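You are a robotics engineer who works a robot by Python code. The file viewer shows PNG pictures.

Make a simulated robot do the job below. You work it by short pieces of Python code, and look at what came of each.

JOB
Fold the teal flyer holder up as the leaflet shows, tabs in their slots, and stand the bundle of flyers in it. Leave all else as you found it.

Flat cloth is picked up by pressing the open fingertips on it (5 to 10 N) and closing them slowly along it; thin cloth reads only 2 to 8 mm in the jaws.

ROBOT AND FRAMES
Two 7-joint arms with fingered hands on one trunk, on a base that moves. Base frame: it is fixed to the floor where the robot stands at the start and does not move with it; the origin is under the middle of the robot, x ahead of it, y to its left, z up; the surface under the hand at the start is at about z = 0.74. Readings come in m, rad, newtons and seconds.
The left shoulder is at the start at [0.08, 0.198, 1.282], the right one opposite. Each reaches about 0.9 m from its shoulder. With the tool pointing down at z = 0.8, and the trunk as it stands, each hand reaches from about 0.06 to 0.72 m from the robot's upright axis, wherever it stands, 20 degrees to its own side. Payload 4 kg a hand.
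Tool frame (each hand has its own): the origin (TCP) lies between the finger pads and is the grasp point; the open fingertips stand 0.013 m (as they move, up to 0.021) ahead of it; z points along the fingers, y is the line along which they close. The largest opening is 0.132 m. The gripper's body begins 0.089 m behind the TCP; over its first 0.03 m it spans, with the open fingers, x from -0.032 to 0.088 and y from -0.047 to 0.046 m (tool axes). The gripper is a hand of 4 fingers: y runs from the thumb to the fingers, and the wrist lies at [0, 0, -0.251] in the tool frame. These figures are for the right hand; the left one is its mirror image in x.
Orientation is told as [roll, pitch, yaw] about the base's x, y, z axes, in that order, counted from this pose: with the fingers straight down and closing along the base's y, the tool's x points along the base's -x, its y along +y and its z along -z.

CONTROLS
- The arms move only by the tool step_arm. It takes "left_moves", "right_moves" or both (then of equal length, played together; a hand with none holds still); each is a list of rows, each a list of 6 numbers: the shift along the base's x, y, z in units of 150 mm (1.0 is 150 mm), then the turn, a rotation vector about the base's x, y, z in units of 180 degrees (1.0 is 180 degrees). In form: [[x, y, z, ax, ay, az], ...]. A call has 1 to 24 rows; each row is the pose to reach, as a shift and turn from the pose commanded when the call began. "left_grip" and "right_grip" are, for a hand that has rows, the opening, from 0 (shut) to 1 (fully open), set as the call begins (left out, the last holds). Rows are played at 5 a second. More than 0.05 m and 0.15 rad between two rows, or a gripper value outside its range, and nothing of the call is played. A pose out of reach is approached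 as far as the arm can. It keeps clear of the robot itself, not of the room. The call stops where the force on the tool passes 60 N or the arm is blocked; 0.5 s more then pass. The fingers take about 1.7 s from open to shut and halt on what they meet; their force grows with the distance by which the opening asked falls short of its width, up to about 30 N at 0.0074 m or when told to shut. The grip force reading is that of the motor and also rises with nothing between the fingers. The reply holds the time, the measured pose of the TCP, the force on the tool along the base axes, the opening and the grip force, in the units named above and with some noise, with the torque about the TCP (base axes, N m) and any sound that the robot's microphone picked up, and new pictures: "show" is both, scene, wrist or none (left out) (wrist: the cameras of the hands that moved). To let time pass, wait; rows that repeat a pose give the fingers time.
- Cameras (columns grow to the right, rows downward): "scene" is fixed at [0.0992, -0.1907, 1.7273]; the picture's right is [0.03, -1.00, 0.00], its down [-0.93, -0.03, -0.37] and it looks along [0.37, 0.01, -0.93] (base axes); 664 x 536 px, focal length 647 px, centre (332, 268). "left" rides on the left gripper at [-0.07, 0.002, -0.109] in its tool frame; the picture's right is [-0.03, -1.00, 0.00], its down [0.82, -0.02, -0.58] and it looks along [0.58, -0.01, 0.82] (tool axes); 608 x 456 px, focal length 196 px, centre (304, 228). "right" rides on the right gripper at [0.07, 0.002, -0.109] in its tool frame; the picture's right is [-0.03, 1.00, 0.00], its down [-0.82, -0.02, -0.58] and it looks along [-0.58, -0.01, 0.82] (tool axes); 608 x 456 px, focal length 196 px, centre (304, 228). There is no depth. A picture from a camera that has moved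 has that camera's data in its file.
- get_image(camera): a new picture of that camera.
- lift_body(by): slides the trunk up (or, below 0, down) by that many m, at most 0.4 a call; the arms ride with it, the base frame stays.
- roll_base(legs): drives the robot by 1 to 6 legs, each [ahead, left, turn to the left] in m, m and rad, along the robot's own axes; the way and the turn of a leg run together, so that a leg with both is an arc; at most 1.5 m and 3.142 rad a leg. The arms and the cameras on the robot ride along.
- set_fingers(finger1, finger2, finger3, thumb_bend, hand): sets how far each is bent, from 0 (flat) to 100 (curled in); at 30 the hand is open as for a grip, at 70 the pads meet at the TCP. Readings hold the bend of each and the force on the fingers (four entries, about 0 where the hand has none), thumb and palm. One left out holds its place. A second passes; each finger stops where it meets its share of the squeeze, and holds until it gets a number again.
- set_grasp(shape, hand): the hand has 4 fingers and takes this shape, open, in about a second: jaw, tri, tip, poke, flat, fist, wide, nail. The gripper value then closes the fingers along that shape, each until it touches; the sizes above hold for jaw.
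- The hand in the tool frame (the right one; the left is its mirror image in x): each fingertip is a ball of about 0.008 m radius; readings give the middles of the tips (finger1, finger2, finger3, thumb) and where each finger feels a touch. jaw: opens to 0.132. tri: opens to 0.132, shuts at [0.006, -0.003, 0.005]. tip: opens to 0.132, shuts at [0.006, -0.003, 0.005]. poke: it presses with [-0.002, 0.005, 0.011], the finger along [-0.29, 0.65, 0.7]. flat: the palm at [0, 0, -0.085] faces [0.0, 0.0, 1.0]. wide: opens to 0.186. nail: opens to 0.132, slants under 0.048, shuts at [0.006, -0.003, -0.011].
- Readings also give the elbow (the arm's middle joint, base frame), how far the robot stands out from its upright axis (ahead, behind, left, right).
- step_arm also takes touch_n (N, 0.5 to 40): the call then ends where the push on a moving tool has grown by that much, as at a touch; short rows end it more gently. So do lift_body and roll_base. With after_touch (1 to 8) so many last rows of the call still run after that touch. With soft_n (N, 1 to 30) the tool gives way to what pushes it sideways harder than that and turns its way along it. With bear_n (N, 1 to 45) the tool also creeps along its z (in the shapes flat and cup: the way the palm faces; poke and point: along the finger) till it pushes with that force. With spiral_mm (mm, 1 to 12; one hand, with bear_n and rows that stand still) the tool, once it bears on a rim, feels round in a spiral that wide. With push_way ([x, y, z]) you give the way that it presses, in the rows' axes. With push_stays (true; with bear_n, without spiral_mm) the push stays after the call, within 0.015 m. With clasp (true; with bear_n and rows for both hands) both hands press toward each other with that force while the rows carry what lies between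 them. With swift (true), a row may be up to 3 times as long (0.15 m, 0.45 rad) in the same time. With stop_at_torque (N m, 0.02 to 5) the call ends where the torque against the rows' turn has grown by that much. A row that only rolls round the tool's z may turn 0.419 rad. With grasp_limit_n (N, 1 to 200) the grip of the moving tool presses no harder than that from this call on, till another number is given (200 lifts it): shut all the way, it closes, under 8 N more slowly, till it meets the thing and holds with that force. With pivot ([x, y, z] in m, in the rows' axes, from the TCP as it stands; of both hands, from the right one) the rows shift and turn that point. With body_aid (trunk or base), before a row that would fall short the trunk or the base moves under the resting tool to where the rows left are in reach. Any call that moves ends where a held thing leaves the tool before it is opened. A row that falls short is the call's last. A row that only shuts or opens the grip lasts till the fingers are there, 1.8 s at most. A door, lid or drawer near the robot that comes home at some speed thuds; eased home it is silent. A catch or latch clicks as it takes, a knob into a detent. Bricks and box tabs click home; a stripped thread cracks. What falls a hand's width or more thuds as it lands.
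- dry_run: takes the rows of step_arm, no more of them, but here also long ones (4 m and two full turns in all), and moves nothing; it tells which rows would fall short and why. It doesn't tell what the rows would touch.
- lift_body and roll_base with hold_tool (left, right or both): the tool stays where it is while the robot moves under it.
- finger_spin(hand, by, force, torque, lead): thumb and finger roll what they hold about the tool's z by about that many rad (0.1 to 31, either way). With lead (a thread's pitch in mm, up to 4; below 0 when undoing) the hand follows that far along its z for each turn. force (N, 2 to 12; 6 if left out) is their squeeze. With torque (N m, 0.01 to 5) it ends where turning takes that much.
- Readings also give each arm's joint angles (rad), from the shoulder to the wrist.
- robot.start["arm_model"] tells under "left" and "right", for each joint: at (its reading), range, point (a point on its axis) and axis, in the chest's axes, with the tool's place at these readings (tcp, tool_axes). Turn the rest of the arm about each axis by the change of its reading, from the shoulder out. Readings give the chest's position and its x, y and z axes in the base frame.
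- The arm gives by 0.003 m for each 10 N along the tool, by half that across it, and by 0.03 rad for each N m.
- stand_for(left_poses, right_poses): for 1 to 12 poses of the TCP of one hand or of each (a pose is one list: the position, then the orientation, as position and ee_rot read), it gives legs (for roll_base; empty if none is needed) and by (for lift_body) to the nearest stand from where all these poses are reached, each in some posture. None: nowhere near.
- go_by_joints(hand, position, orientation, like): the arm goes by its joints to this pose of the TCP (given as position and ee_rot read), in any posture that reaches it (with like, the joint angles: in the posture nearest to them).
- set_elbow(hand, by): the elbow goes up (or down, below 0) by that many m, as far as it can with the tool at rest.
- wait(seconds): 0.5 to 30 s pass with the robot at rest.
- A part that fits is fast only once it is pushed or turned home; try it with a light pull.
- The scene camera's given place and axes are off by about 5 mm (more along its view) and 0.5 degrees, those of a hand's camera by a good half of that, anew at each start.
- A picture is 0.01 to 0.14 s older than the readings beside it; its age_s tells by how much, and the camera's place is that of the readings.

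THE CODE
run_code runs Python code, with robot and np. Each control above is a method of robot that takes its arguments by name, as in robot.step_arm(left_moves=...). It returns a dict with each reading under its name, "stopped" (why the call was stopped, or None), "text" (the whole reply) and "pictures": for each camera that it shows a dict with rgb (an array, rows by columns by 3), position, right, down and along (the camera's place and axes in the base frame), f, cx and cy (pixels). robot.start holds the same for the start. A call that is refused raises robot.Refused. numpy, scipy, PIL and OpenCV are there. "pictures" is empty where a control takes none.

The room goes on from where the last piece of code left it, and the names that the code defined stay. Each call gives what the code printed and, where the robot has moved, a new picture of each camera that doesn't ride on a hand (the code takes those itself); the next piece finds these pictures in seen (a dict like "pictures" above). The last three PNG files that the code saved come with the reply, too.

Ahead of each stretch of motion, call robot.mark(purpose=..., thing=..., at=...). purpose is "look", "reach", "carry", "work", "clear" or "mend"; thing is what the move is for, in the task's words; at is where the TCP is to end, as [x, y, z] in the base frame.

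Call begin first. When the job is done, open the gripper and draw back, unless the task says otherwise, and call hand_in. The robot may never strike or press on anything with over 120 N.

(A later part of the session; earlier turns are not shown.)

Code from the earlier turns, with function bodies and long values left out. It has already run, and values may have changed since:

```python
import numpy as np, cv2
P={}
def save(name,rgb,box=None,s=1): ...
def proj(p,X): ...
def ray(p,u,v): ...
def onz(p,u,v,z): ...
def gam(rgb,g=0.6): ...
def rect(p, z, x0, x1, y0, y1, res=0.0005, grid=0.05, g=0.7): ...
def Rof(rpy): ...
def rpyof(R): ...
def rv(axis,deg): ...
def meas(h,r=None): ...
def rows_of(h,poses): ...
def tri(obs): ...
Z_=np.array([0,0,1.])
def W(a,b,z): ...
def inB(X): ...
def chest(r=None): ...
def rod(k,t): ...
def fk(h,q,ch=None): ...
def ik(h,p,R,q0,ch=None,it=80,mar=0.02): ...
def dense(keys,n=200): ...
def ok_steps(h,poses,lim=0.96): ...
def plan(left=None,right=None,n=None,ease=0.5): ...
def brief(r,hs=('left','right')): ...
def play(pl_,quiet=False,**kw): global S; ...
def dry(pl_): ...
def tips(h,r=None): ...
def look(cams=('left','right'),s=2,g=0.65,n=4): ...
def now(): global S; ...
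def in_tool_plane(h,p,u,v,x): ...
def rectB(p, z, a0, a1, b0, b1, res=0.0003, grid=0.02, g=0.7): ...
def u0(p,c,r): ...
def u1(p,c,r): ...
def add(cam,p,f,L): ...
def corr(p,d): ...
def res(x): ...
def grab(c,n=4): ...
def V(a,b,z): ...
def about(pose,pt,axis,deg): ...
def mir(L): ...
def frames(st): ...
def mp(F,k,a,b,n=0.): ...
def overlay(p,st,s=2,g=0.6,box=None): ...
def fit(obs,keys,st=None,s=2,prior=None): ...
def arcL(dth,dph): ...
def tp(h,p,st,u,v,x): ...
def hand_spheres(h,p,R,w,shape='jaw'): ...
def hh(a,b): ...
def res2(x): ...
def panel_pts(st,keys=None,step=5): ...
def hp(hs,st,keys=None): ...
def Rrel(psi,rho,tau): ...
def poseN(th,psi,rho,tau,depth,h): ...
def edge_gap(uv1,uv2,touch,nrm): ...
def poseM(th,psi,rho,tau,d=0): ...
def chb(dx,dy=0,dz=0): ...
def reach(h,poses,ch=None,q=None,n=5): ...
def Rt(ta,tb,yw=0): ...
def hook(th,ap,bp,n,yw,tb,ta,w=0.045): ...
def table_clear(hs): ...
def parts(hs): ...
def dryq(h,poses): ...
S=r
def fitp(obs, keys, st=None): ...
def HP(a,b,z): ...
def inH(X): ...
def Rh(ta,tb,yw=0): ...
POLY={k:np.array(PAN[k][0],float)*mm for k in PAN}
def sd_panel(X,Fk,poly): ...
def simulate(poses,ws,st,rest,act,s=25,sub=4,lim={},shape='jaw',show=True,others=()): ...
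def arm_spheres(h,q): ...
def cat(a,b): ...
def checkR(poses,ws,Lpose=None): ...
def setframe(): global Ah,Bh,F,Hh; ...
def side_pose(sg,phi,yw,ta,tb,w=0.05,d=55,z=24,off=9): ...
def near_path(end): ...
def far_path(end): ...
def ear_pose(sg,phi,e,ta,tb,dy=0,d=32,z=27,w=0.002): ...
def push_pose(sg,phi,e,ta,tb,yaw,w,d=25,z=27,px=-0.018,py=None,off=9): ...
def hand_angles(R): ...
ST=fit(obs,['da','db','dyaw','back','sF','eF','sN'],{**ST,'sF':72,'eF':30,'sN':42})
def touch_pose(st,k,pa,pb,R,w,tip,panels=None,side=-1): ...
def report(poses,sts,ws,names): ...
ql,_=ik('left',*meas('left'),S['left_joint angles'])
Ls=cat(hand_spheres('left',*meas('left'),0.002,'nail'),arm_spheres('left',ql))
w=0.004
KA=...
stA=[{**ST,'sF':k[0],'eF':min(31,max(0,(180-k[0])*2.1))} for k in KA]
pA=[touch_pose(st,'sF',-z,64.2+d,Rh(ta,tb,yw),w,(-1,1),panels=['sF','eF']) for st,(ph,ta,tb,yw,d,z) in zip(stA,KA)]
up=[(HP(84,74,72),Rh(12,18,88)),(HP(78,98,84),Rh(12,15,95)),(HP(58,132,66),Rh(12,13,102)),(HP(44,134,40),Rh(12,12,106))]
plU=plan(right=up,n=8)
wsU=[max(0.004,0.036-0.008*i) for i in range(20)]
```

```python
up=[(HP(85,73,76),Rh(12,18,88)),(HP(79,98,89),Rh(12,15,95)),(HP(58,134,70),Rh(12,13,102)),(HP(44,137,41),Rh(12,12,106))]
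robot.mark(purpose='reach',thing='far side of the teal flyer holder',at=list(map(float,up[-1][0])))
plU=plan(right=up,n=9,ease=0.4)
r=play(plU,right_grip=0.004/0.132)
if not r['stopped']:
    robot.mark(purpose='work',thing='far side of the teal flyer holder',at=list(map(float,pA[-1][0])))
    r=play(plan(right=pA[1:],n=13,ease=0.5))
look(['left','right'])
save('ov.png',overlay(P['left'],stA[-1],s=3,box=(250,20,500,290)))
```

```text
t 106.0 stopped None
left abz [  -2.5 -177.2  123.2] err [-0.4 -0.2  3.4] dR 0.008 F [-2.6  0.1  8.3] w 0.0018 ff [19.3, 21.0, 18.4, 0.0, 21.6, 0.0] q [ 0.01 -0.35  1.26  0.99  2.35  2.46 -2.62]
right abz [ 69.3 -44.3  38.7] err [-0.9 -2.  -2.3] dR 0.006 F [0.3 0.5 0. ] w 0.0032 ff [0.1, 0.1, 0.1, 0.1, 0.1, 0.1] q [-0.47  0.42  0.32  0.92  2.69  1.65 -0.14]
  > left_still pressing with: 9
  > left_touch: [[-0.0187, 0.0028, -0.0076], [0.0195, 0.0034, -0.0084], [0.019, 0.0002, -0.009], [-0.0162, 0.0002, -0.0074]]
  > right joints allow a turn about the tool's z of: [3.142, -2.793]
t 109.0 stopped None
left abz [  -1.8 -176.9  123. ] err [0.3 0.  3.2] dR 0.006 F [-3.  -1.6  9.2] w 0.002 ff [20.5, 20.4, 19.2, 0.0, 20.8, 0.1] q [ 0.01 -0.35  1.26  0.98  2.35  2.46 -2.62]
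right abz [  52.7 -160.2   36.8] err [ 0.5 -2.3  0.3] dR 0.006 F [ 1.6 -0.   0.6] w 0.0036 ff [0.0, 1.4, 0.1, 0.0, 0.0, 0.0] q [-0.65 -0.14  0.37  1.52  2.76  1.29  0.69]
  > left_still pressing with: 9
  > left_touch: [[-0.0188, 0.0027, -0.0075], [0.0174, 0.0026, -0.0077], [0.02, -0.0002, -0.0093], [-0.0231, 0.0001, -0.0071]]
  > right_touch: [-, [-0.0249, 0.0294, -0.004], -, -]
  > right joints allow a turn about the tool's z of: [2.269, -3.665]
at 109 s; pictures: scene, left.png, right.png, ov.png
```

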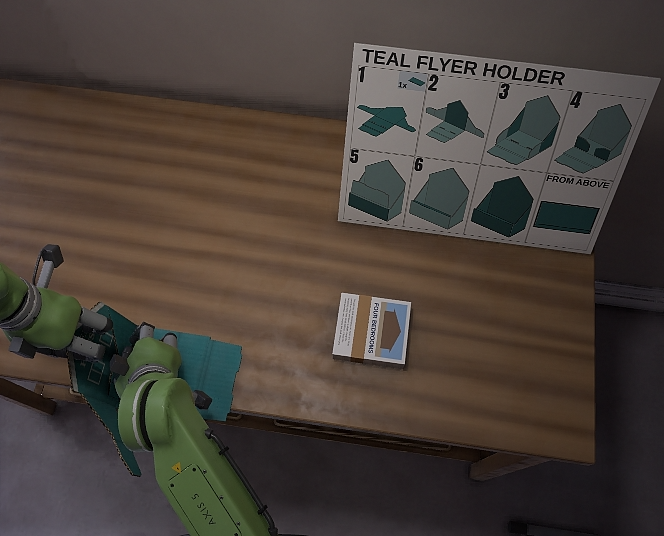

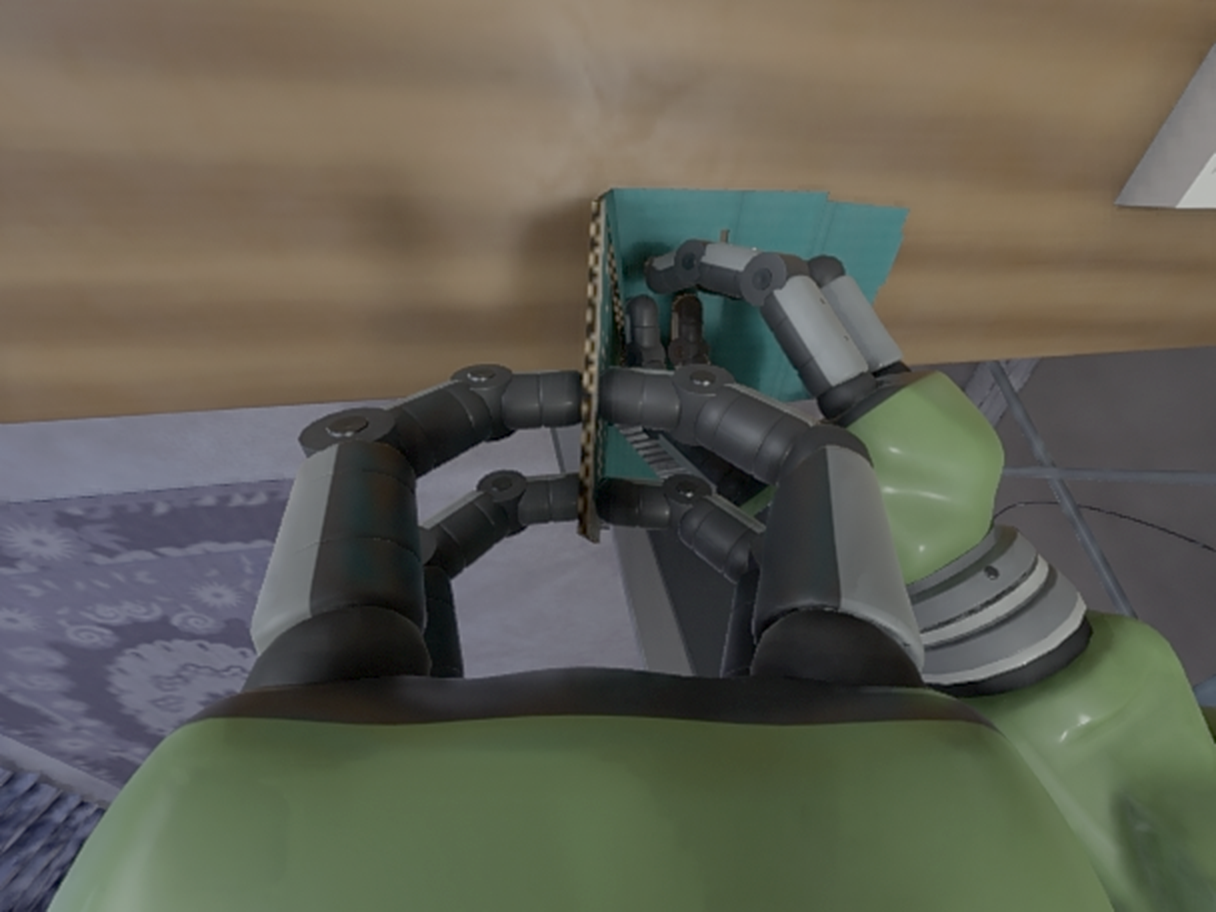

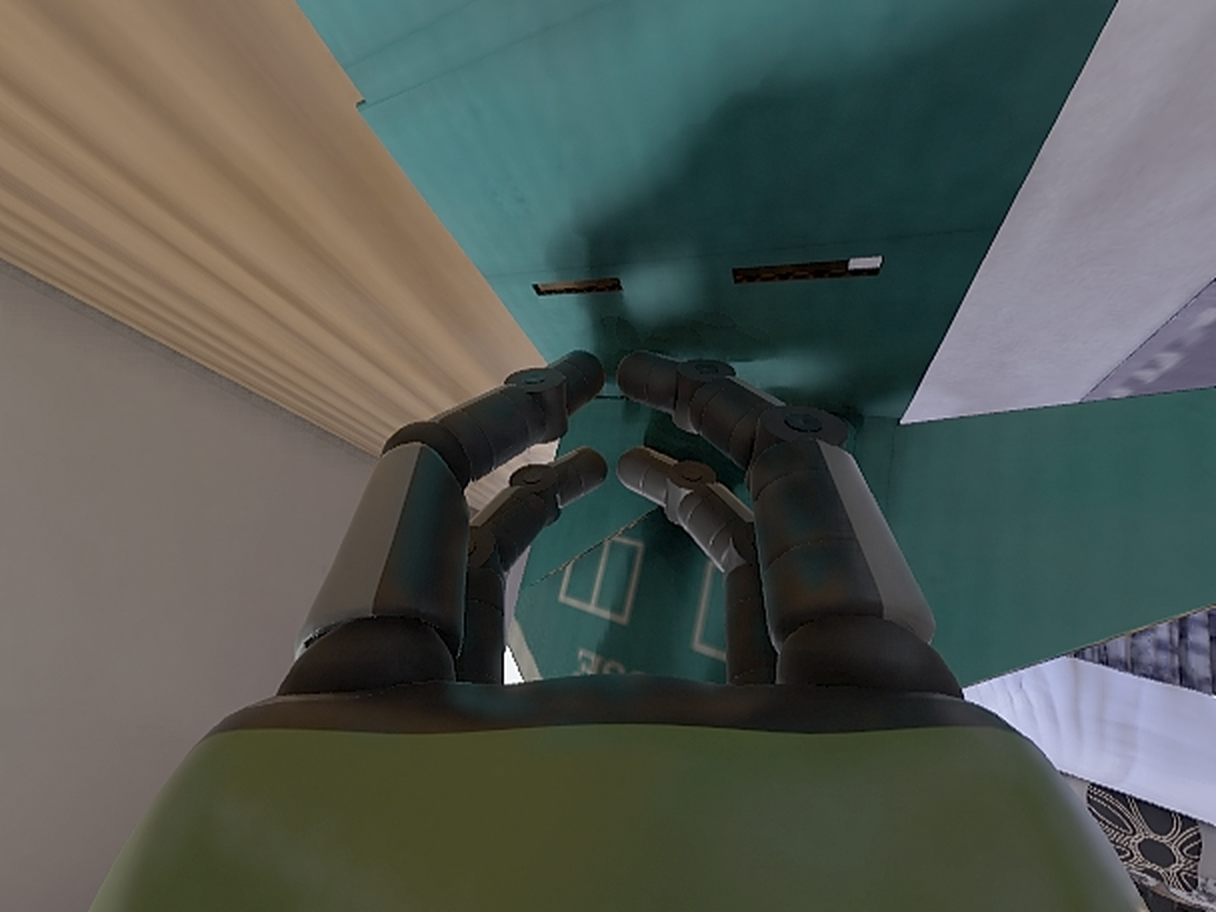

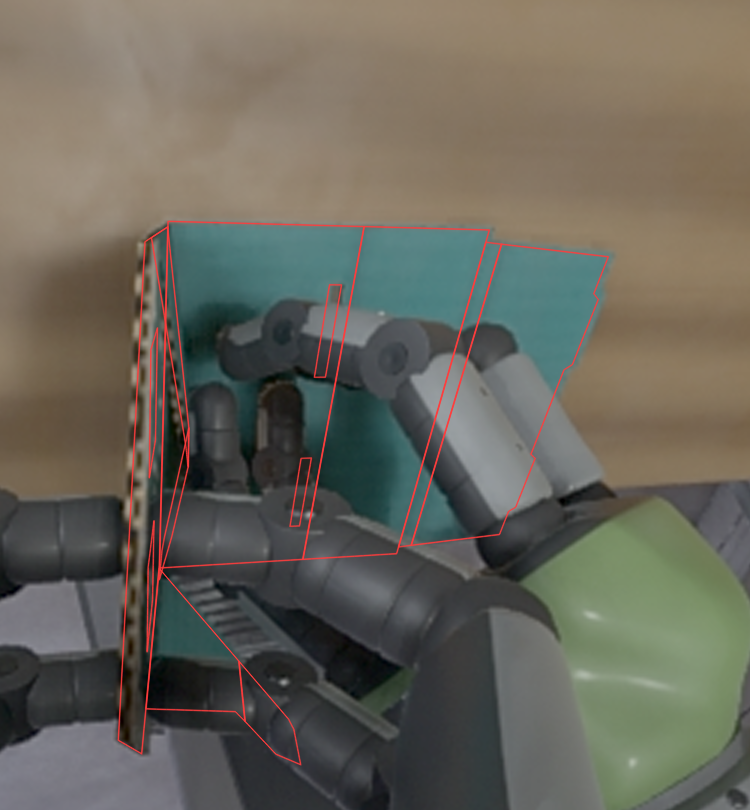

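```python
w=0.004
STn={**ST,'sF':86.,'eF':22.}
KB=[(39,14,18,42,52,27),(62,14,18,52,52,26),(88,15,19,66,52,26),(114,17,19,80,52,27),(138,21,20,90,52,28),(157,25,22,94,52,31),(172,28,24,96,52,34)]
stB=[{**STn,'sN':k[0]} for k in KB]
pB=[touch_pose(st,'sN',-z,-64.2-d,Rh(ta,tb,yw),w,(-1,-1),panels=['sN']) for st,(ph,ta,tb,yw,d,z) in zip(stB,KB)]
report(pB,stB,[w]*9,['sN','eN','back','sF','eF','floor']); checkR(pB,[w]*9)
nB=-frames(stB[0])['sN'][0][:,2]
def lift(pz,dz,dv=0): return (pz[0]+Z_*dz+dv,pz[1])
outF=[pA[4],lift(pA[3],0.002),lift(pA[2],0.008),(HP(60,108,66),Rh(16,17,100)),(HP(78,85,98),Rh(16,18,90)),(HP(88,-20,104),Rh(16,18,70)),(HP(45,-112,104),Rh(15,18,50)),lift(pB[0],0.045,nB*0.016),lift(pB[0],0.0,nB*0.008)]
plU=plan(right=outF,n=20); print(len(plU['right']))
report(plU['right'],[STn]*30,[w]*30,['sF','eF','sN','eN','back']); checkR(plU['right'],[w]*30)
```

```text
[   4.9 -146.6   26.1] {'sN': (0, 21, -54, -133), 'eN': (-5, 48, -43, -169)} low 5
[  35.  -131.6   30.2] {'sN': (0, 22, -48, -134), 'eN': (-1, 22, -48, -134)} low 8
[  56.7 -102.4   33. ] {'sN': (0, 23, -43, -132), 'eN': (0, 23, -43, -132)} low 10
[ 61.8 -69.2  33.9] {'sN': (0, 23, -46, -132), 'eN': (0, 23, -46, -132), 'floor': (16, 41)} low 11
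[ 52.2 -42.7  31.5] {'sN': (0, 27, -28, -116), 'eN': (1, 24, -43, -127), 'floor': (8, 41)} low 8
[ 39.3 -29.8  30.5] {'sN': (0, 27, -31, -116), 'eN': (6, 25), 'back': (16, 13), 'floor': (6, 41)} low 6
[ 27.3 -23.5  29.9] {'sN': (0, 13, -26, -98), 'eN': (8, 27), 'back': (5, 13), 'floor': (4, 41)} low 4
(clear,q5,q7,err) [(-14, 2.37, 1.5, 0), (15, 2.4, 1.3, 0), (41, 2.45, 1.0, 0), (59, 2.54, 0.6, 0), (48, 2.65, 0.5, 0), (39, 2.71, 0.5, 0), (32, 2.74, 0.5, 0)]
20
[35.9 25.2 37.3] {'sF': (12, 23), 'eF': (11, 49), 'back': (14, 13)} low 11
[41.7 31.5 38.3] {'sF': (7, 23), 'eF': (2, 49), 'back': (20, 13)} low 13
[47.4 39.7 39.6] {'sF': (0, 23, -58, 117), 'eF': (-7, 50, -43, 154)} low 15
[52.7 50.4 41.1] {'sF': (-8, 24, -53, 117), 'eF': (-9, 54, -24, 142)} low 17
[56.5 64.2 43.3] {'sF': (-4, 27, -39, 111), 'eF': (-3, 41, -14, 143)} low 20
[57.5 82.8 46.3] {'sF': (-8, 12, -35, 114), 'eF': (-10, 38, -25, 152)} low 24
[ 59.4 107.1  63.2] {'sF': (3, 9), 'eF': (4, 9)} low 42
[71.2 99.1 88.1] {'eF': (18, 37)} low 66
[79.  77.7 99.1] {'eF': (19, 41)} low 77
[ 82.6  45.  102. ] {} low 79
[ 86.2   6.7 103.6] {} low 81
[ 87.9 -26.9 104. ] {} low 81
[ 79.6 -57.9 104. ] {} low 81
[ 63.4 -86.8 104. ] {} low 82
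[  45.7 -111.1  104. ] {} low 82
[  22.1 -133.9   96.9] {} low 75
[  -0.9 -152.    81.2] {} low 60
[  -7.3 -156.6   64.6] {} low 43
[  -5.9 -155.5   44.6] {'sN': (19, 23), 'eN': (14, 49)} low 23
[  -1.2 -151.6   24.8] {'sN': (6, 21), 'eN': (2, 47, -49, -173)} low 3
(clear,q5,q7,err) [(19, 2.78, 0.6, 0), (20, 2.77, 0.5, 0), (21, 2.77, 0.4, 0), (23, 2.76, 0.3, 0), (23, 2.74, 0.1, 0), (19, 2.72, -0.0, 0), (33, 2.68, -0.0, 0), (44, 2.63, 0.0, 0), (45, 2.59, 0.1, 0), (44, 2.55, 0.2, 0), (45, 2.5, 0.4, 0), (53, 2.46, 0.5, 0), (60, 2.41, 0.7, 0), (48, 2.35, 0.9, 0), (27, 2.3, 1.1, 0), (-1, 2.26, 1.2, 0), (-31, 2.26, 1.4, 0), (-39, 2.28, 1.5, 0), (-33, 2.32, 1.5, 0), (-19, 2.36, 1.5, 0)]
at 109 s; pictures: none, as the robot has not moved
```

```python
KB=[(39,29,16,50,52,36),(62,25,17,56,52,33),(88,20,18,68,52,30),(114,19,19,80,52,29),(138,22,20,90,52,31),(157,25,22,95,52,34),(173,28,24,99,54,37)]
stB=[{**STn,'sN':k[0]} for k in KB]
pB=[touch_pose(st,'sN',-z,-64.2-d,Rh(ta,tb,yw),w,(-1,-1),panels=['sN']) for st,(ph,ta,tb,yw,d,z) in zip(stB,KB)]
report(pB,stB,[w]*9,['sN','eN','back','sF','eF','floor']); checkR(pB,[w]*9)
nB=-frames(stB[0])['sN'][0][:,2]
outF=[pA[4],lift(pA[3],0.002),lift(pA[2],0.008),(HP(60,108,66),Rh(16,17,100)),(HP(78,85,98),Rh(17,18,90)),(HP(88,-20,104),Rh(22,18,70)),(HP(48,-115,104),Rh(28,16,54)),lift(pB[0],0.042,nB*0.010),lift(pB[0],0.0,nB*0.008)]
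plU=plan(right=outF,n=20); print(len(plU['right']))
report(plU['right'][12:],[STn]*30,[w]*30,['sF','eF','sN','eN','back']); checkR(plU['right'],[w]*30)
print([table_clear(hand_spheres('right',*p,w)) for p in plU['right'][-3:]])
```

```text
[   2.8 -147.7   33. ] {'sN': (0, 21, -56, -134), 'eN': (-11, 48, -38, -166)} low 8
[  34.  -131.4   35.5] {'sN': (0, 23, -45, -131), 'eN': (-2, 22, -51, -136)} low 12
[  56.2 -102.3   36.1] {'sN': (0, 23, -46, -133), 'eN': (0, 23, -46, -133)} low 13
[ 61.  -68.8  35.3] {'sN': (0, 23, -47, -132), 'eN': (0, 23, -47, -132), 'floor': (16, 41)} low 12
[ 51.5 -42.7  34.2] {'sN': (0, 27, -31, -116), 'eN': (2, 24, -46, -127), 'floor': (10, 41)} low 10
[ 38.8 -29.5  33.4] {'sN': (0, 27, -34, -116), 'eN': (5, 25), 'back': (17, 13), 'floor': (9, 41)} low 9
[ 26.1 -20.3  32.8] {'sN': (0, 13, -29, -100), 'eN': (6, 27), 'back': (4, 13), 'floor': (7, 41)} low 7
(clear,q5,q7,err) [(44, 2.67, 1.5, 0), (58, 2.63, 1.3, 0), (60, 2.57, 0.9, 0), (65, 2.58, 0.7, 0), (48, 2.67, 0.5, 0), (37, 2.71, 0.4, 0), (28, 2.74, 0.4, 0)]
20
[ 84.1 -48.1 104. ] {} low 80
[ 70.3 -81.2 104. ] {} low 81
[  52.9 -108.8  104. ] {} low 80
[  30.8 -130.3  100.2] {'eN': (20, 55)} low 76
[   4.6 -148.2   86.9] {'eN': (20, 52)} low 62
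[  -4.8 -154.    71.5] {'eN': (15, 51)} low 47
[  -4.5 -153.8   51.9] {'sN': (18, 23), 'eN': (5, 49)} low 27
[  -3.3 -152.8   31.7] {'sN': (5, 21), 'eN': (-7, 47, -43, -170)} low 7
(clear,q5,q7,err) [(19, 2.78, 0.6, 0), (20, 2.77, 0.5, 0), (21, 2.77, 0.4, 0), (23, 2.76, 0.3, 0), (23, 2.74, 0.1, 0), (19, 2.72, -0.0, 0), (33, 2.68, -0.0, 0), (45, 2.64, 0.0, 0), (46, 2.62, 0.1, 0), (45, 2.62, 0.2, 0), (45, 2.62, 0.4, 0), (50, 2.62, 0.5, 0), (58, 2.64, 0.7, 0), (63, 2.64, 0.9, 0), (69, 2.64, 1.1, 0), (53, 2.61, 1.2, 0), (32, 2.59, 1.4, 0), (25, 2.6, 1.5, 0), (30, 2.63, 1.5, 0), (38, 2.66, 1.5, 0)]
[111.6, 100.1, 88.5]
at 109 s; pictures: none, as the robot has not moved
```

```python
outF=outF[:-2]+[lift(pB[0],0.044,nB*0.016),lift(pB[0],0.004,nB*0.016)]
plU=plan(right=outF,n=22,ease=0.4); checkR(plU['right'][-6:],[w]*30)
robot.mark(purpose='reach',thing='near side of the teal flyer holder',at=list(map(float,outF[-1][0])))
r=play(plU)
look(['left','right']); P['scene']=grab('scene',4)
save('ovl.png',overlay(P['left'],STn,s=3,box=(250,20,500,290))); save('ovr.png',overlay(P['right'],STn)); save('ovs.png',overlay(P['scene'],STn,s=4,box=(50,280,260,490)))
```

```text
(clear,q5,q7,err) [(67, 2.64, 1.1, 0), (46, 2.6, 1.3, 0), (27, 2.58, 1.4, 0), (19, 2.59, 1.5, 0), (23, 2.61, 1.5, 0), (31, 2.64, 1.5, 0)]
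t 114.0 stopped None
left abz [  -2.  -176.   121.4] err [0.1 0.9 1.6] dR 0.009 F [-3.1  0.3  9.9] w 0.0027 ff [19.5, 21.4, 17.5, 0.1, 23.3, 0.0] q [ 0.01 -0.34  1.26  0.98  2.36  2.46 -2.61]
right abz [   4.3 -334.9   33.7] err [-1.2 -0.1 -0.7] dR 0.008 F [ 0.  -0.4 -0.4] w 0.003 ff [0.1, 0.0, 0.0, 0.0, 0.0, 0.1] q [-1.05 -0.29  0.35  1.73  2.63  1.47  1.54]
  > left_still pressing with: 9
  > left_touch: [[-0.0192, 0.0033, -0.0092], [0.0188, 0.0038, -0.0082], [0.0191, -0.0005, -0.0087], [-0.0115, -0.0001, -0.0066]]
  > right joints allow a turn about the tool's z of: [1.396, -4.538]
at 114 s; pictures: scene, ovl.png, ovr.png, ovs.png
```

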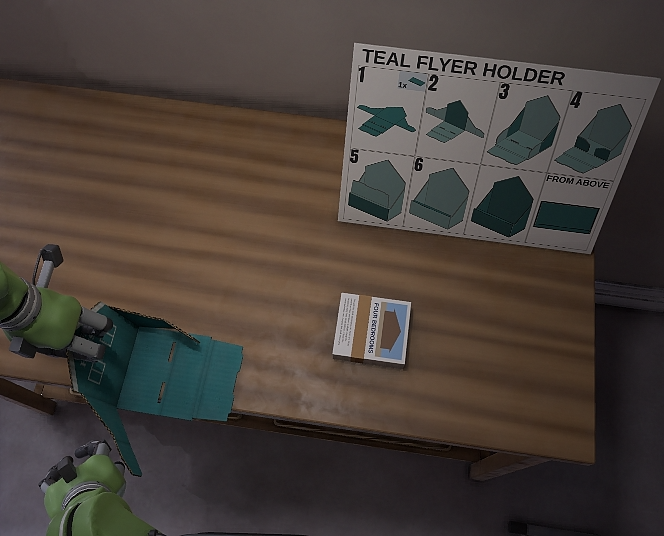

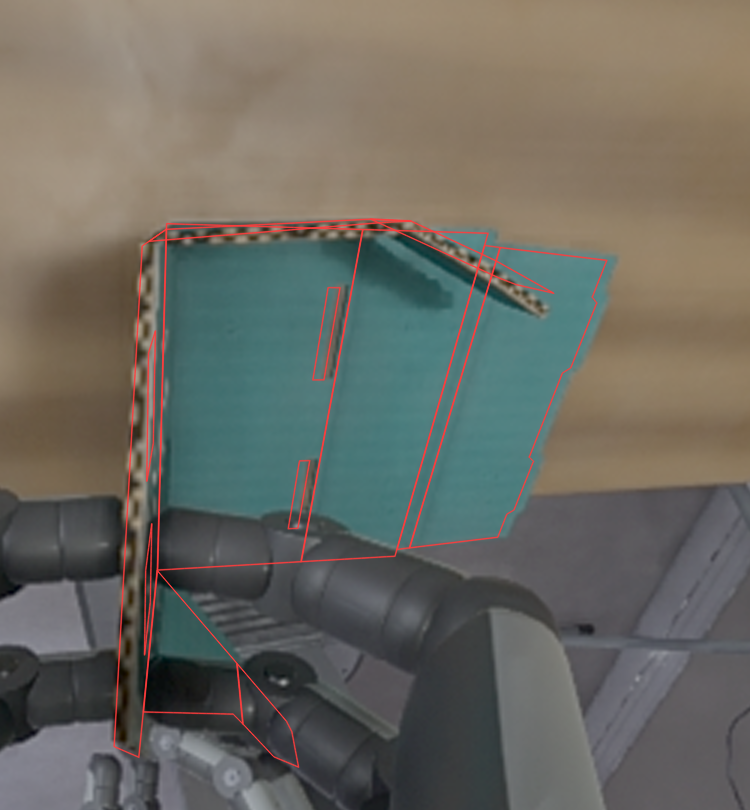

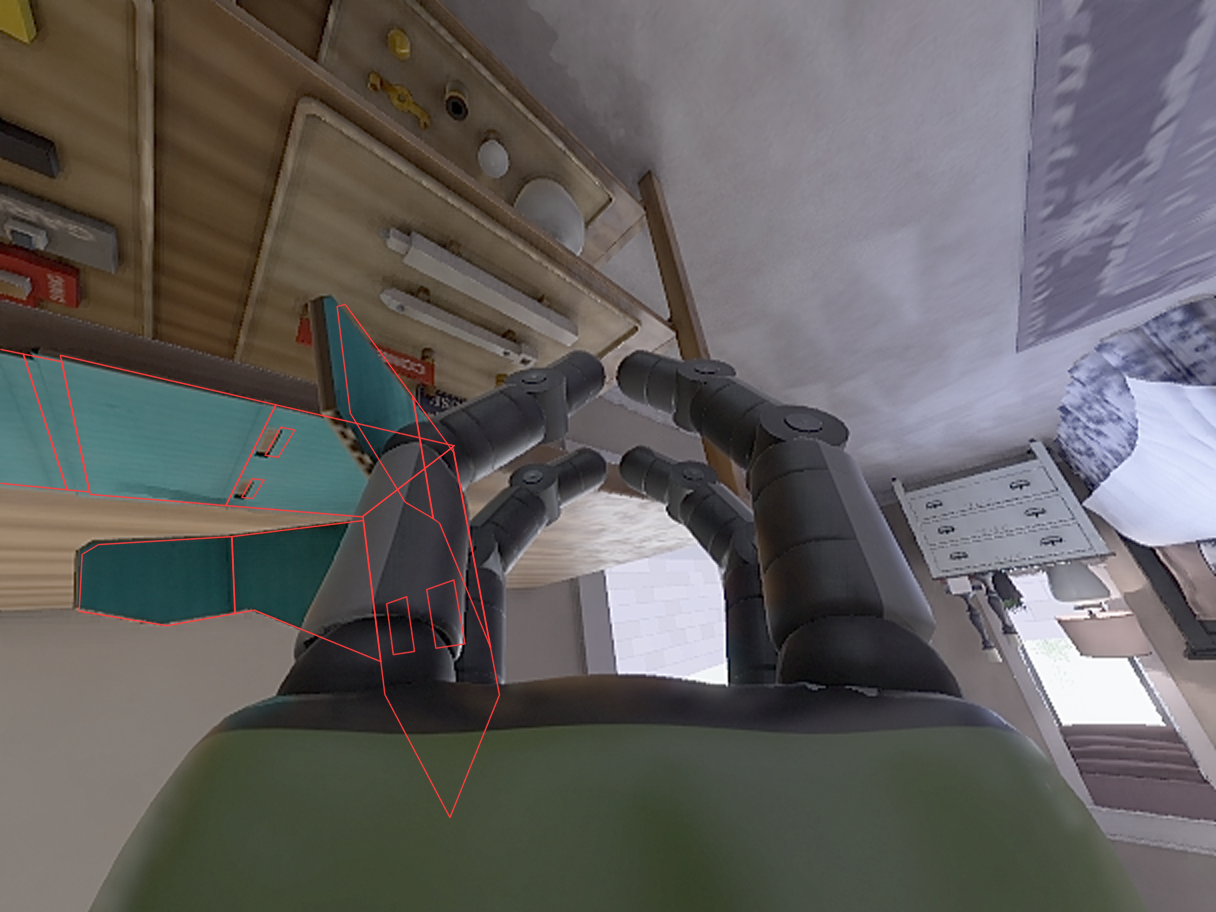

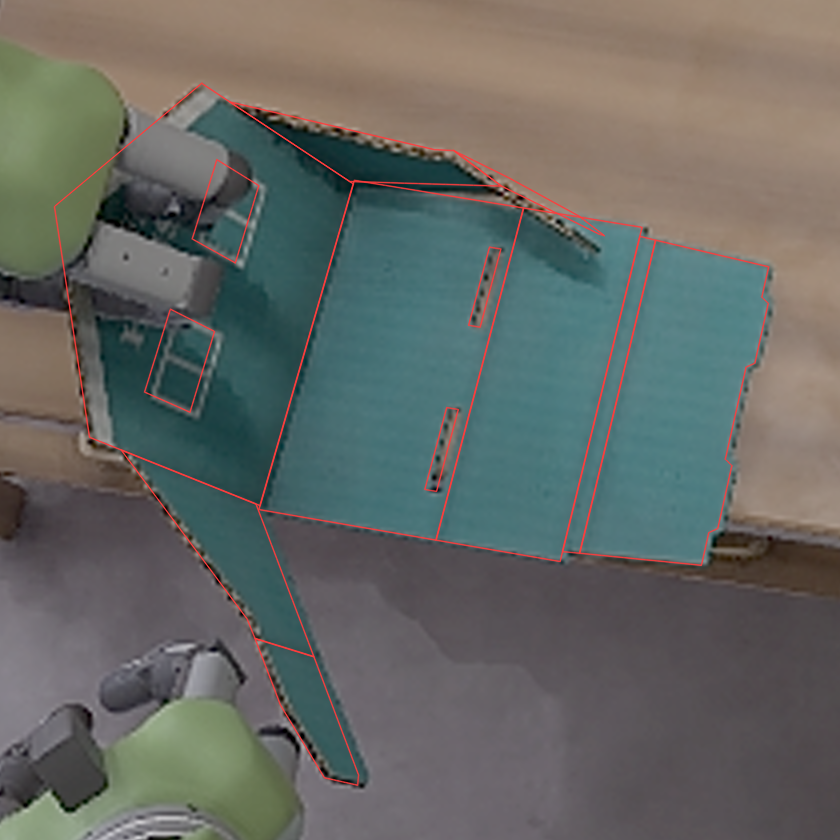

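```python
ST.update(sF=88.,eF=26.,da=21.7,back=77.9); setframe(); STn=dict(ST)
stB=[{**STn,'sN':k[0]} for k in KB]
pB=[touch_pose(st,'sN',-z,-64.2-d,Rh(ta,tb,yw),w,(-1,-1),panels=['sN']) for st,(ph,ta,tb,yw,d,z) in zip(stB,KB)]
robot.mark(purpose='work',thing='near side of the teal flyer holder',at=list(map(float,pB[-1][0])))
r=play(plan(right=pB,n=18,ease=0.5))
look(['left','right'])
save('ov.png',overlay(P['right'],stB[-1]))
```

```text
t 118.0 stopped None
left abz [  -2.4 -175.3  121.8] err [-0.3  1.7  2. ] dR 0.006 F [-4.5  2.   7.4] w 0.0018 ff [20.4, 20.5, 17.8, 0.0, 21.1, 0.0] q [ 0.01 -0.34  1.26  0.98  2.36  2.45 -2.62]
right abz [  50.4 -201.6   32.6] err [ 3.6 -2.8 -0.3] dR 0.007 F [ 8.1 -3.5  2.1] w 0.0037 ff [0.0, 7.0, 1.5, 0.0, 0.0, 0.0] q [-0.73 -0.22  0.38  1.59  2.73  1.33  0.44]
  > left_still pressing with: 9
  > left_touch: [[-0.0184, 0.004, -0.0083], [0.018, 0.0034, -0.0086], [0.02, 0.0008, -0.0092], [-0.0202, -0.0002, -0.0067]]
  > right_touch: [-, [-0.0238, 0.0092, 0.0137], [-0.0233, -0.0101, 0.0148], -]
  > right joints allow a turn about the tool's z of: [2.443, -3.491]
at 118 s; pictures: scene, left.png, right.png, ov.png
```

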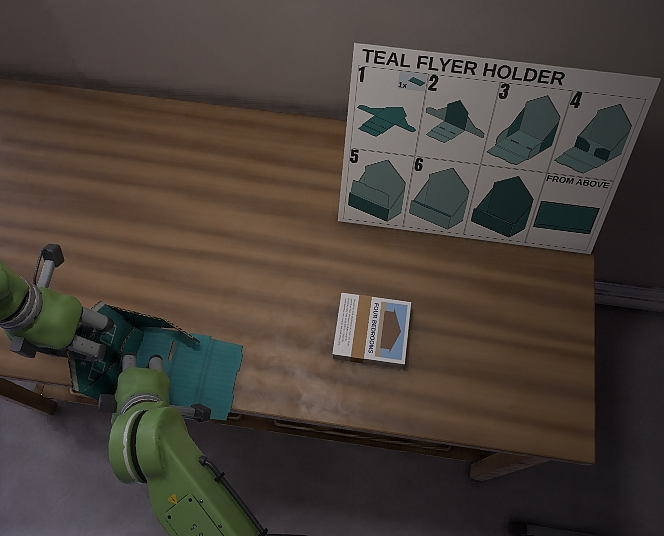

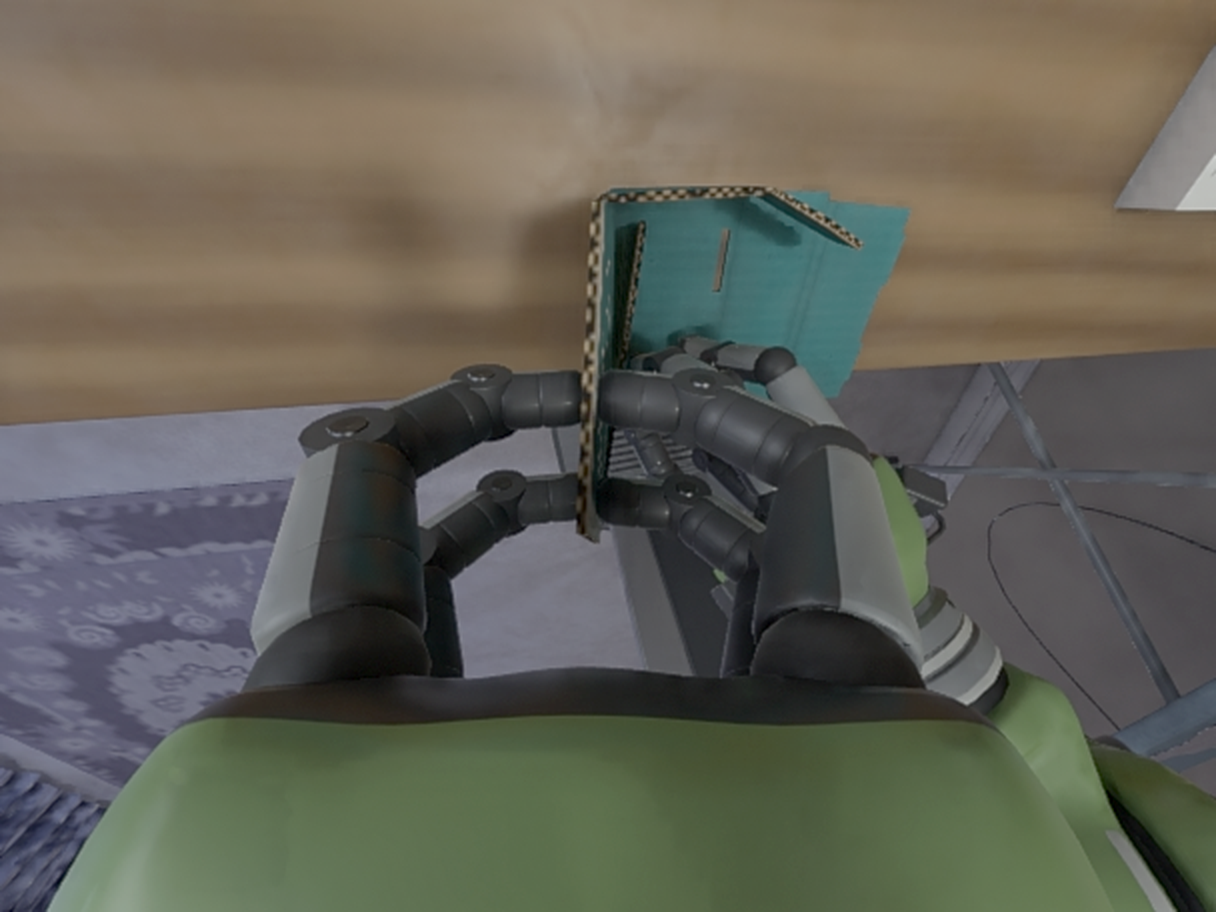

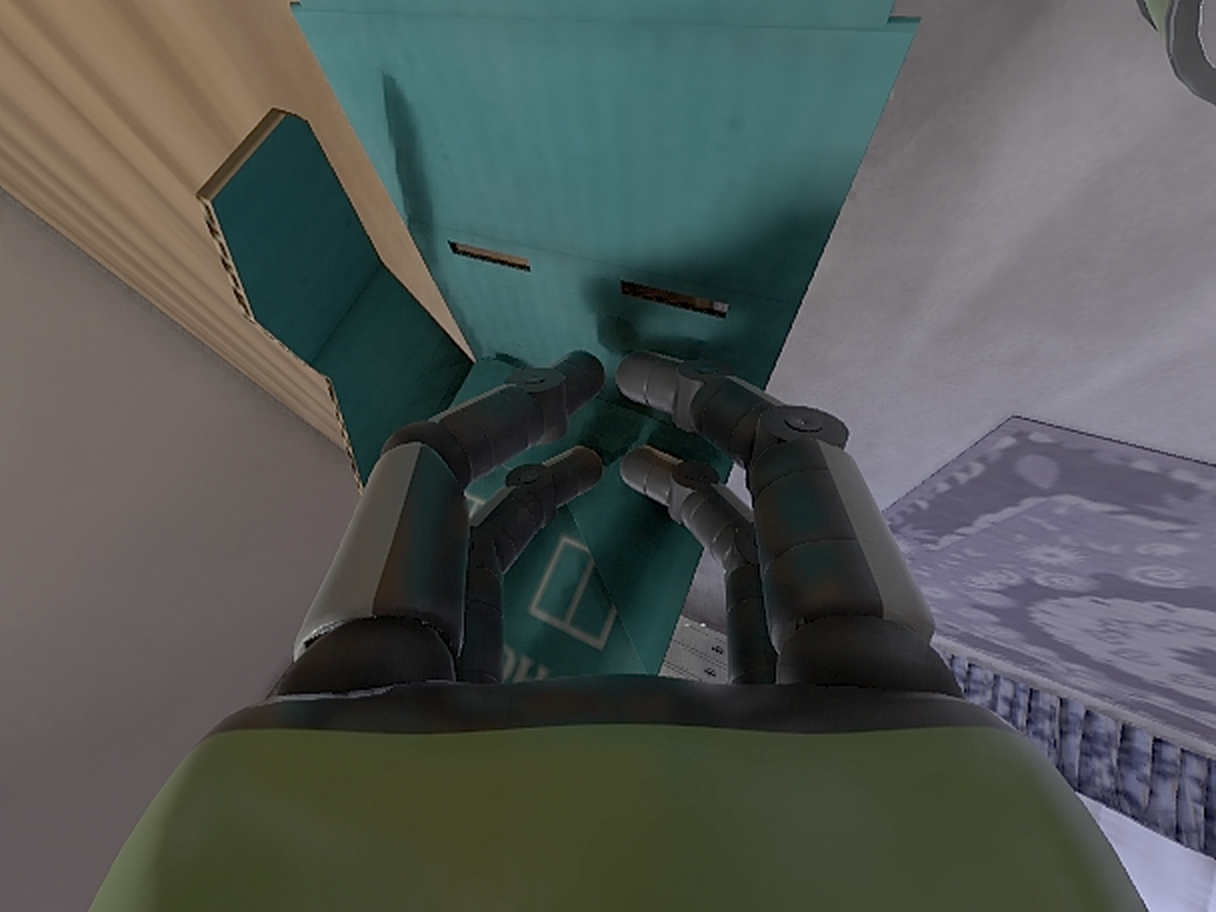

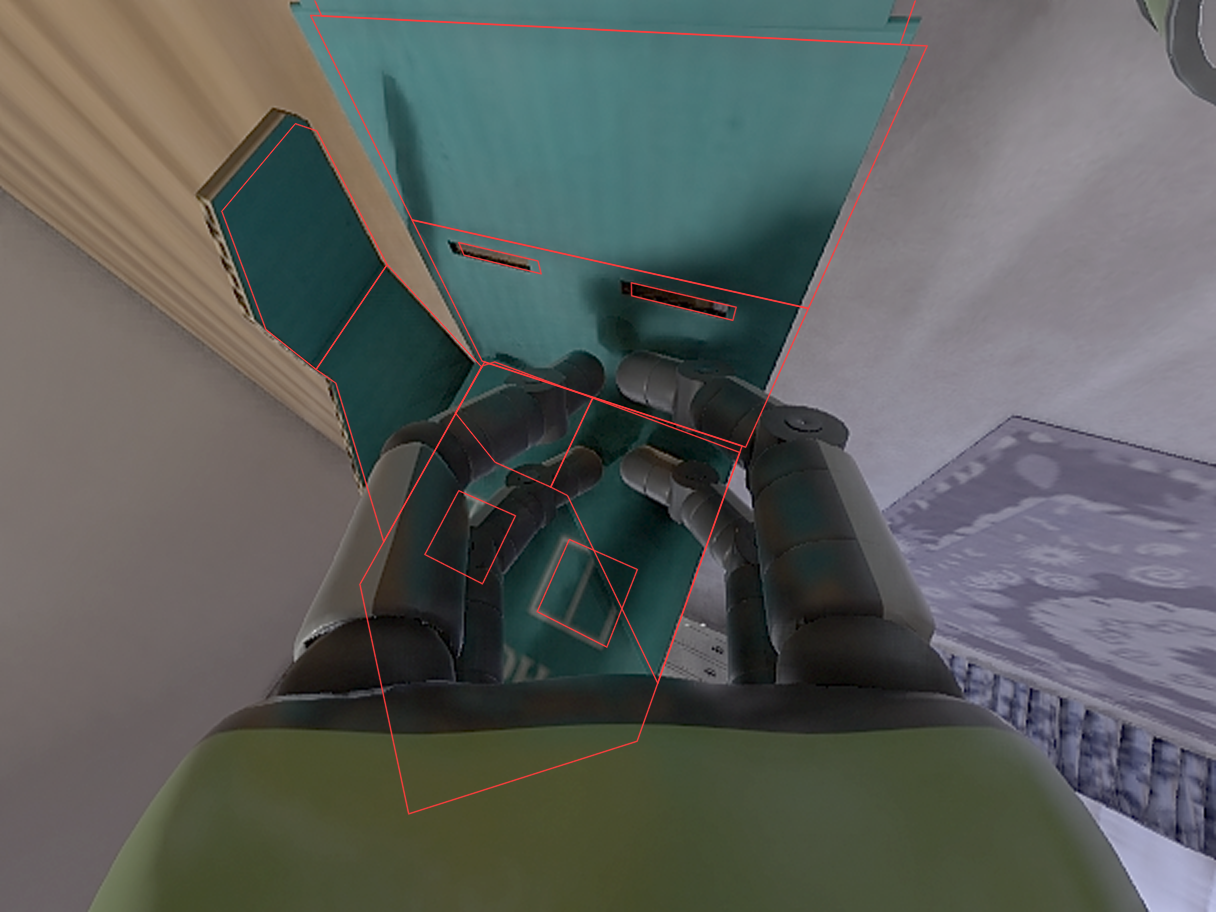

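```python
ST.update(sN=87.,db=-176.,da=22.0); setframe(); STn=dict(ST)
w=0.044
def ear_path(sg,K,w):
    ks,ke=('sF','eF') if sg>0 else ('sN','eN'); out=[];sts=[]
    for ph,e,ta,tb,yw,d,z,ww in K:
        st={**ST,ks:ph,ke:e}; Fq=frames(st); R=Rh(ta,tb,yw); nrm=-Fq[ke][0][:,2]; ww=ww or w
        p=mp(Fq,ke,-z,sg*(129.8+d),-9.)-R@np.array([-0.018,sg*(ww/2+0.008),0.005])
        idx=np.arange(0,14) if sg>0 else np.arange(14,28)
        for it in range(40):
            X,rad=hand_spheres('right',p,R,ww); L=(X[idx]-Fq[ke][1])@Fq[ke][0]; c=sd_panel(X[idx],Fq[ke],POLY[ke])-rad[idx]
            if c.min()>-2e-4: break
            p=p+nrm*0.0005
        out.append((p,R)); sts.append(st)
    return out,sts
KN=[(87,0,8,14,86,36,26,0),(104,8,8,14,88,36,26,0),(120,16,8,14,90,36,27,0),(131,34,8,14,90,36,28,0),(127,62,9,13,90,36,29,0),(113,92,10,12,90,36,29,0),(96,120,11,12,90,36,29,0),(88,148,12,12,90,36,28,0.026),(88,168,12,12,90,35,27,0.011)]
pN,stN=ear_path(-1,KN,w); wsN=[k[7] or w for k in KN]
report(pN,stN,wsN,['sN','eN','back','sF','eF','floor','front']); checkR(pN,wsN)
```

```text
[ 108.3 -116.    42.6] {'eN': (0, 24, -41, -172)} low 18
[110.2 -76.9  42.7] {'eN': (0, 24, -42, -173)} low 18
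[ 98.5 -42.4  41. ] {'eN': (0, 25, -37, -171), 'front': (17, 41)} low 17
[ 77.6 -19.   37.5] {'sN': (19, 13), 'eN': (0, 27, -28, -166), 'eF': (17, 51), 'floor': (18, 13), 'front': (13, 41)} low 13
[ 65.8 -18.1  36.3] {'sN': (7, 13), 'eN': (0, 27, -29, -166), 'eF': (19, 51), 'floor': (16, 41), 'front': (12, 41)} low 12
[ 63.6 -32.5  36. ] {'sN': (7, 13), 'eN': (0, 27, -29, -166), 'floor': (14, 41), 'front': (12, 41)} low 12
[ 61.6 -53.3  35.3] {'sN': (13, 13), 'eN': (0, 27, -29, -166), 'floor': (18, 41), 'front': (17, 41)} low 11
[ 51.7 -60.5  33.6] {'sN': (5, 41), 'eN': (0, 27, -28, -166), 'floor': (15, 41), 'front': (16, 41)} low 11
[ 45.4 -63.5  32.7] {'sN': (0, 41, -7, -129), 'eN': (0, 27, -27, -165), 'floor': (14, 41), 'front': (15, 41)} low 12
(clear,q5,q7,err) [(62, 2.36, 0.4, 0), (72, 2.4, 0.3, 0), (57, 2.42, 0.2, 0), (26, 2.44, 0.2, 0), (17, 2.47, 0.2, 0), (26, 2.49, 0.2, 0), (39, 2.49, 0.3, 0), (36, 2.51, 0.3, 0), (33, 2.51, 0.3, 0)]
at 118 s; pictures: none, as the robot has not moved
```

```python
w=0.046
KN=[(87,0,8,14,86,35,26,0),(100,9,8,14,88,35,26,0),(111,20,8,14,90,34,27,0),(117,40,8,14,90,34,28,0),(114,66,9,13,90,34,29,0),(105,94,10,12,90,34,29,0),(94,121,11,12,90,35,29,0),(88,148,12,12,90,35,28,0.028),(88,167,12,12,90,35,27,0.012)]
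pN,stN=ear_path(-1,KN,w); wsN=[k[7] or w for k in KN]
report(pN,stN,wsN,['sN','eN','back','sF','eF','floor','front']); checkR(pN,wsN)
relN=[pB[5],pB[4],(HP(66,-72,37),Rh(16,17,82)),(HP(76,-104,40),Rh(12,15,82)),(HP(100,-122,43),Rh(9,14,85))]
plR=plan(right=relN[:3],n=6,ease=0.3)
robot.mark(purpose='clear',thing='near side of the teal flyer holder',at=list(map(float,relN[2][0])))
r=play(plR,quiet=True)
if not r['stopped']:
    robot.mark(purpose='reach',thing='near ear of the teal flyer holder',at=list(map(float,pN[0][0])))
    r=play(plan(right=[(HP(78,-108,40),Rh(12,15,82)),(HP(104,-122,43),Rh(8,14,86))],n=5,ease=0.4),right_grip=w/0.132)
look(['left','right']); P['scene']=grab('scene',4)
save('ovr.png',overlay(P['right'],STn)); save('ovs.png',overlay(P['scene'],STn,s=4,box=(50,280,260,490)))
```

```text
[ 107.2 -116.9   42.1] {'eN': (0, 24, -41, -171)} low 18
[110.4 -85.1  42.5] {'eN': (0, 24, -42, -172)} low 18
[103.2 -57.2  41.8] {'eN': (0, 25, -37, -169)} low 17
[ 89.8 -37.9  39.9] {'eN': (0, 27, -28, -164), 'front': (15, 41)} low 15
[ 78.8 -34.8  38.8] {'sN': (17, 13), 'eN': (0, 27, -29, -164), 'front': (14, 41)} low 14
[ 70.8 -43.5  37.3] {'sN': (14, 13), 'eN': (0, 27, -29, -164), 'front': (14, 41)} low 13
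[ 62.9 -57.2  35.3] {'sN': (17, 13), 'eN': (0, 27, -29, -165), 'front': (20, 41)} low 11
[ 52.5 -62.   33.6] {'sN': (8, 41), 'eN': (0, 27, -28, -165), 'floor': (17, 41), 'front': (17, 41)} low 11
[ 45.7 -63.5  32.6] {'sN': (1, 41, -7, -129), 'eN': (0, 27, -27, -165), 'floor': (14, 41), 'front': (15, 41)} low 11
(clear,q5,q7,err) [(60, 2.36, 0.4, 0), (70, 2.39, 0.3, 0), (71, 2.41, 0.2, 0), (48, 2.43, 0.2, 0), (38, 2.46, 0.2, 0), (39, 2.48, 0.2, 0), (42, 2.49, 0.3, 0), (38, 2.51, 0.3, 0), (33, 2.51, 0.3, 0)]
t 120.9 stopped None
left abz [  -1.6 -176.   121.2] err [0.5 1.  1.4] dR 0.009 F [-1.9  0.9  9.4] w 0.0018 ff [20.6, 19.7, 18.7, 0.0, 21.2, 0.0] q [ 0.01 -0.34  1.26  0.98  2.36  2.46 -2.61]
right abz [ 121.  -302.7   42.4] err [-0.2 -0.7 -0.6] dR 0.005 F [-1.2 -0.5 -0.4] w 0.0453 ff [0.0, 0.0, 0.0, 0.0, 0.0, 0.1] q [-0.87 -0.41  0.57  1.72  2.34  2.    0.4 ]
  > left_still pressing with: 9
  > left_touch: [[-0.0198, 0.0035, -0.0081], [0.0186, 0.0027, -0.0078], [0.0214, 0.0, -0.0083], [-0.0202, 0.0007, -0.0078]]
  > right joints allow a turn about the tool's z of: [2.618, -3.491]
at 121 s; pictures: scene, right.png, ovr.png, ovs.png
```

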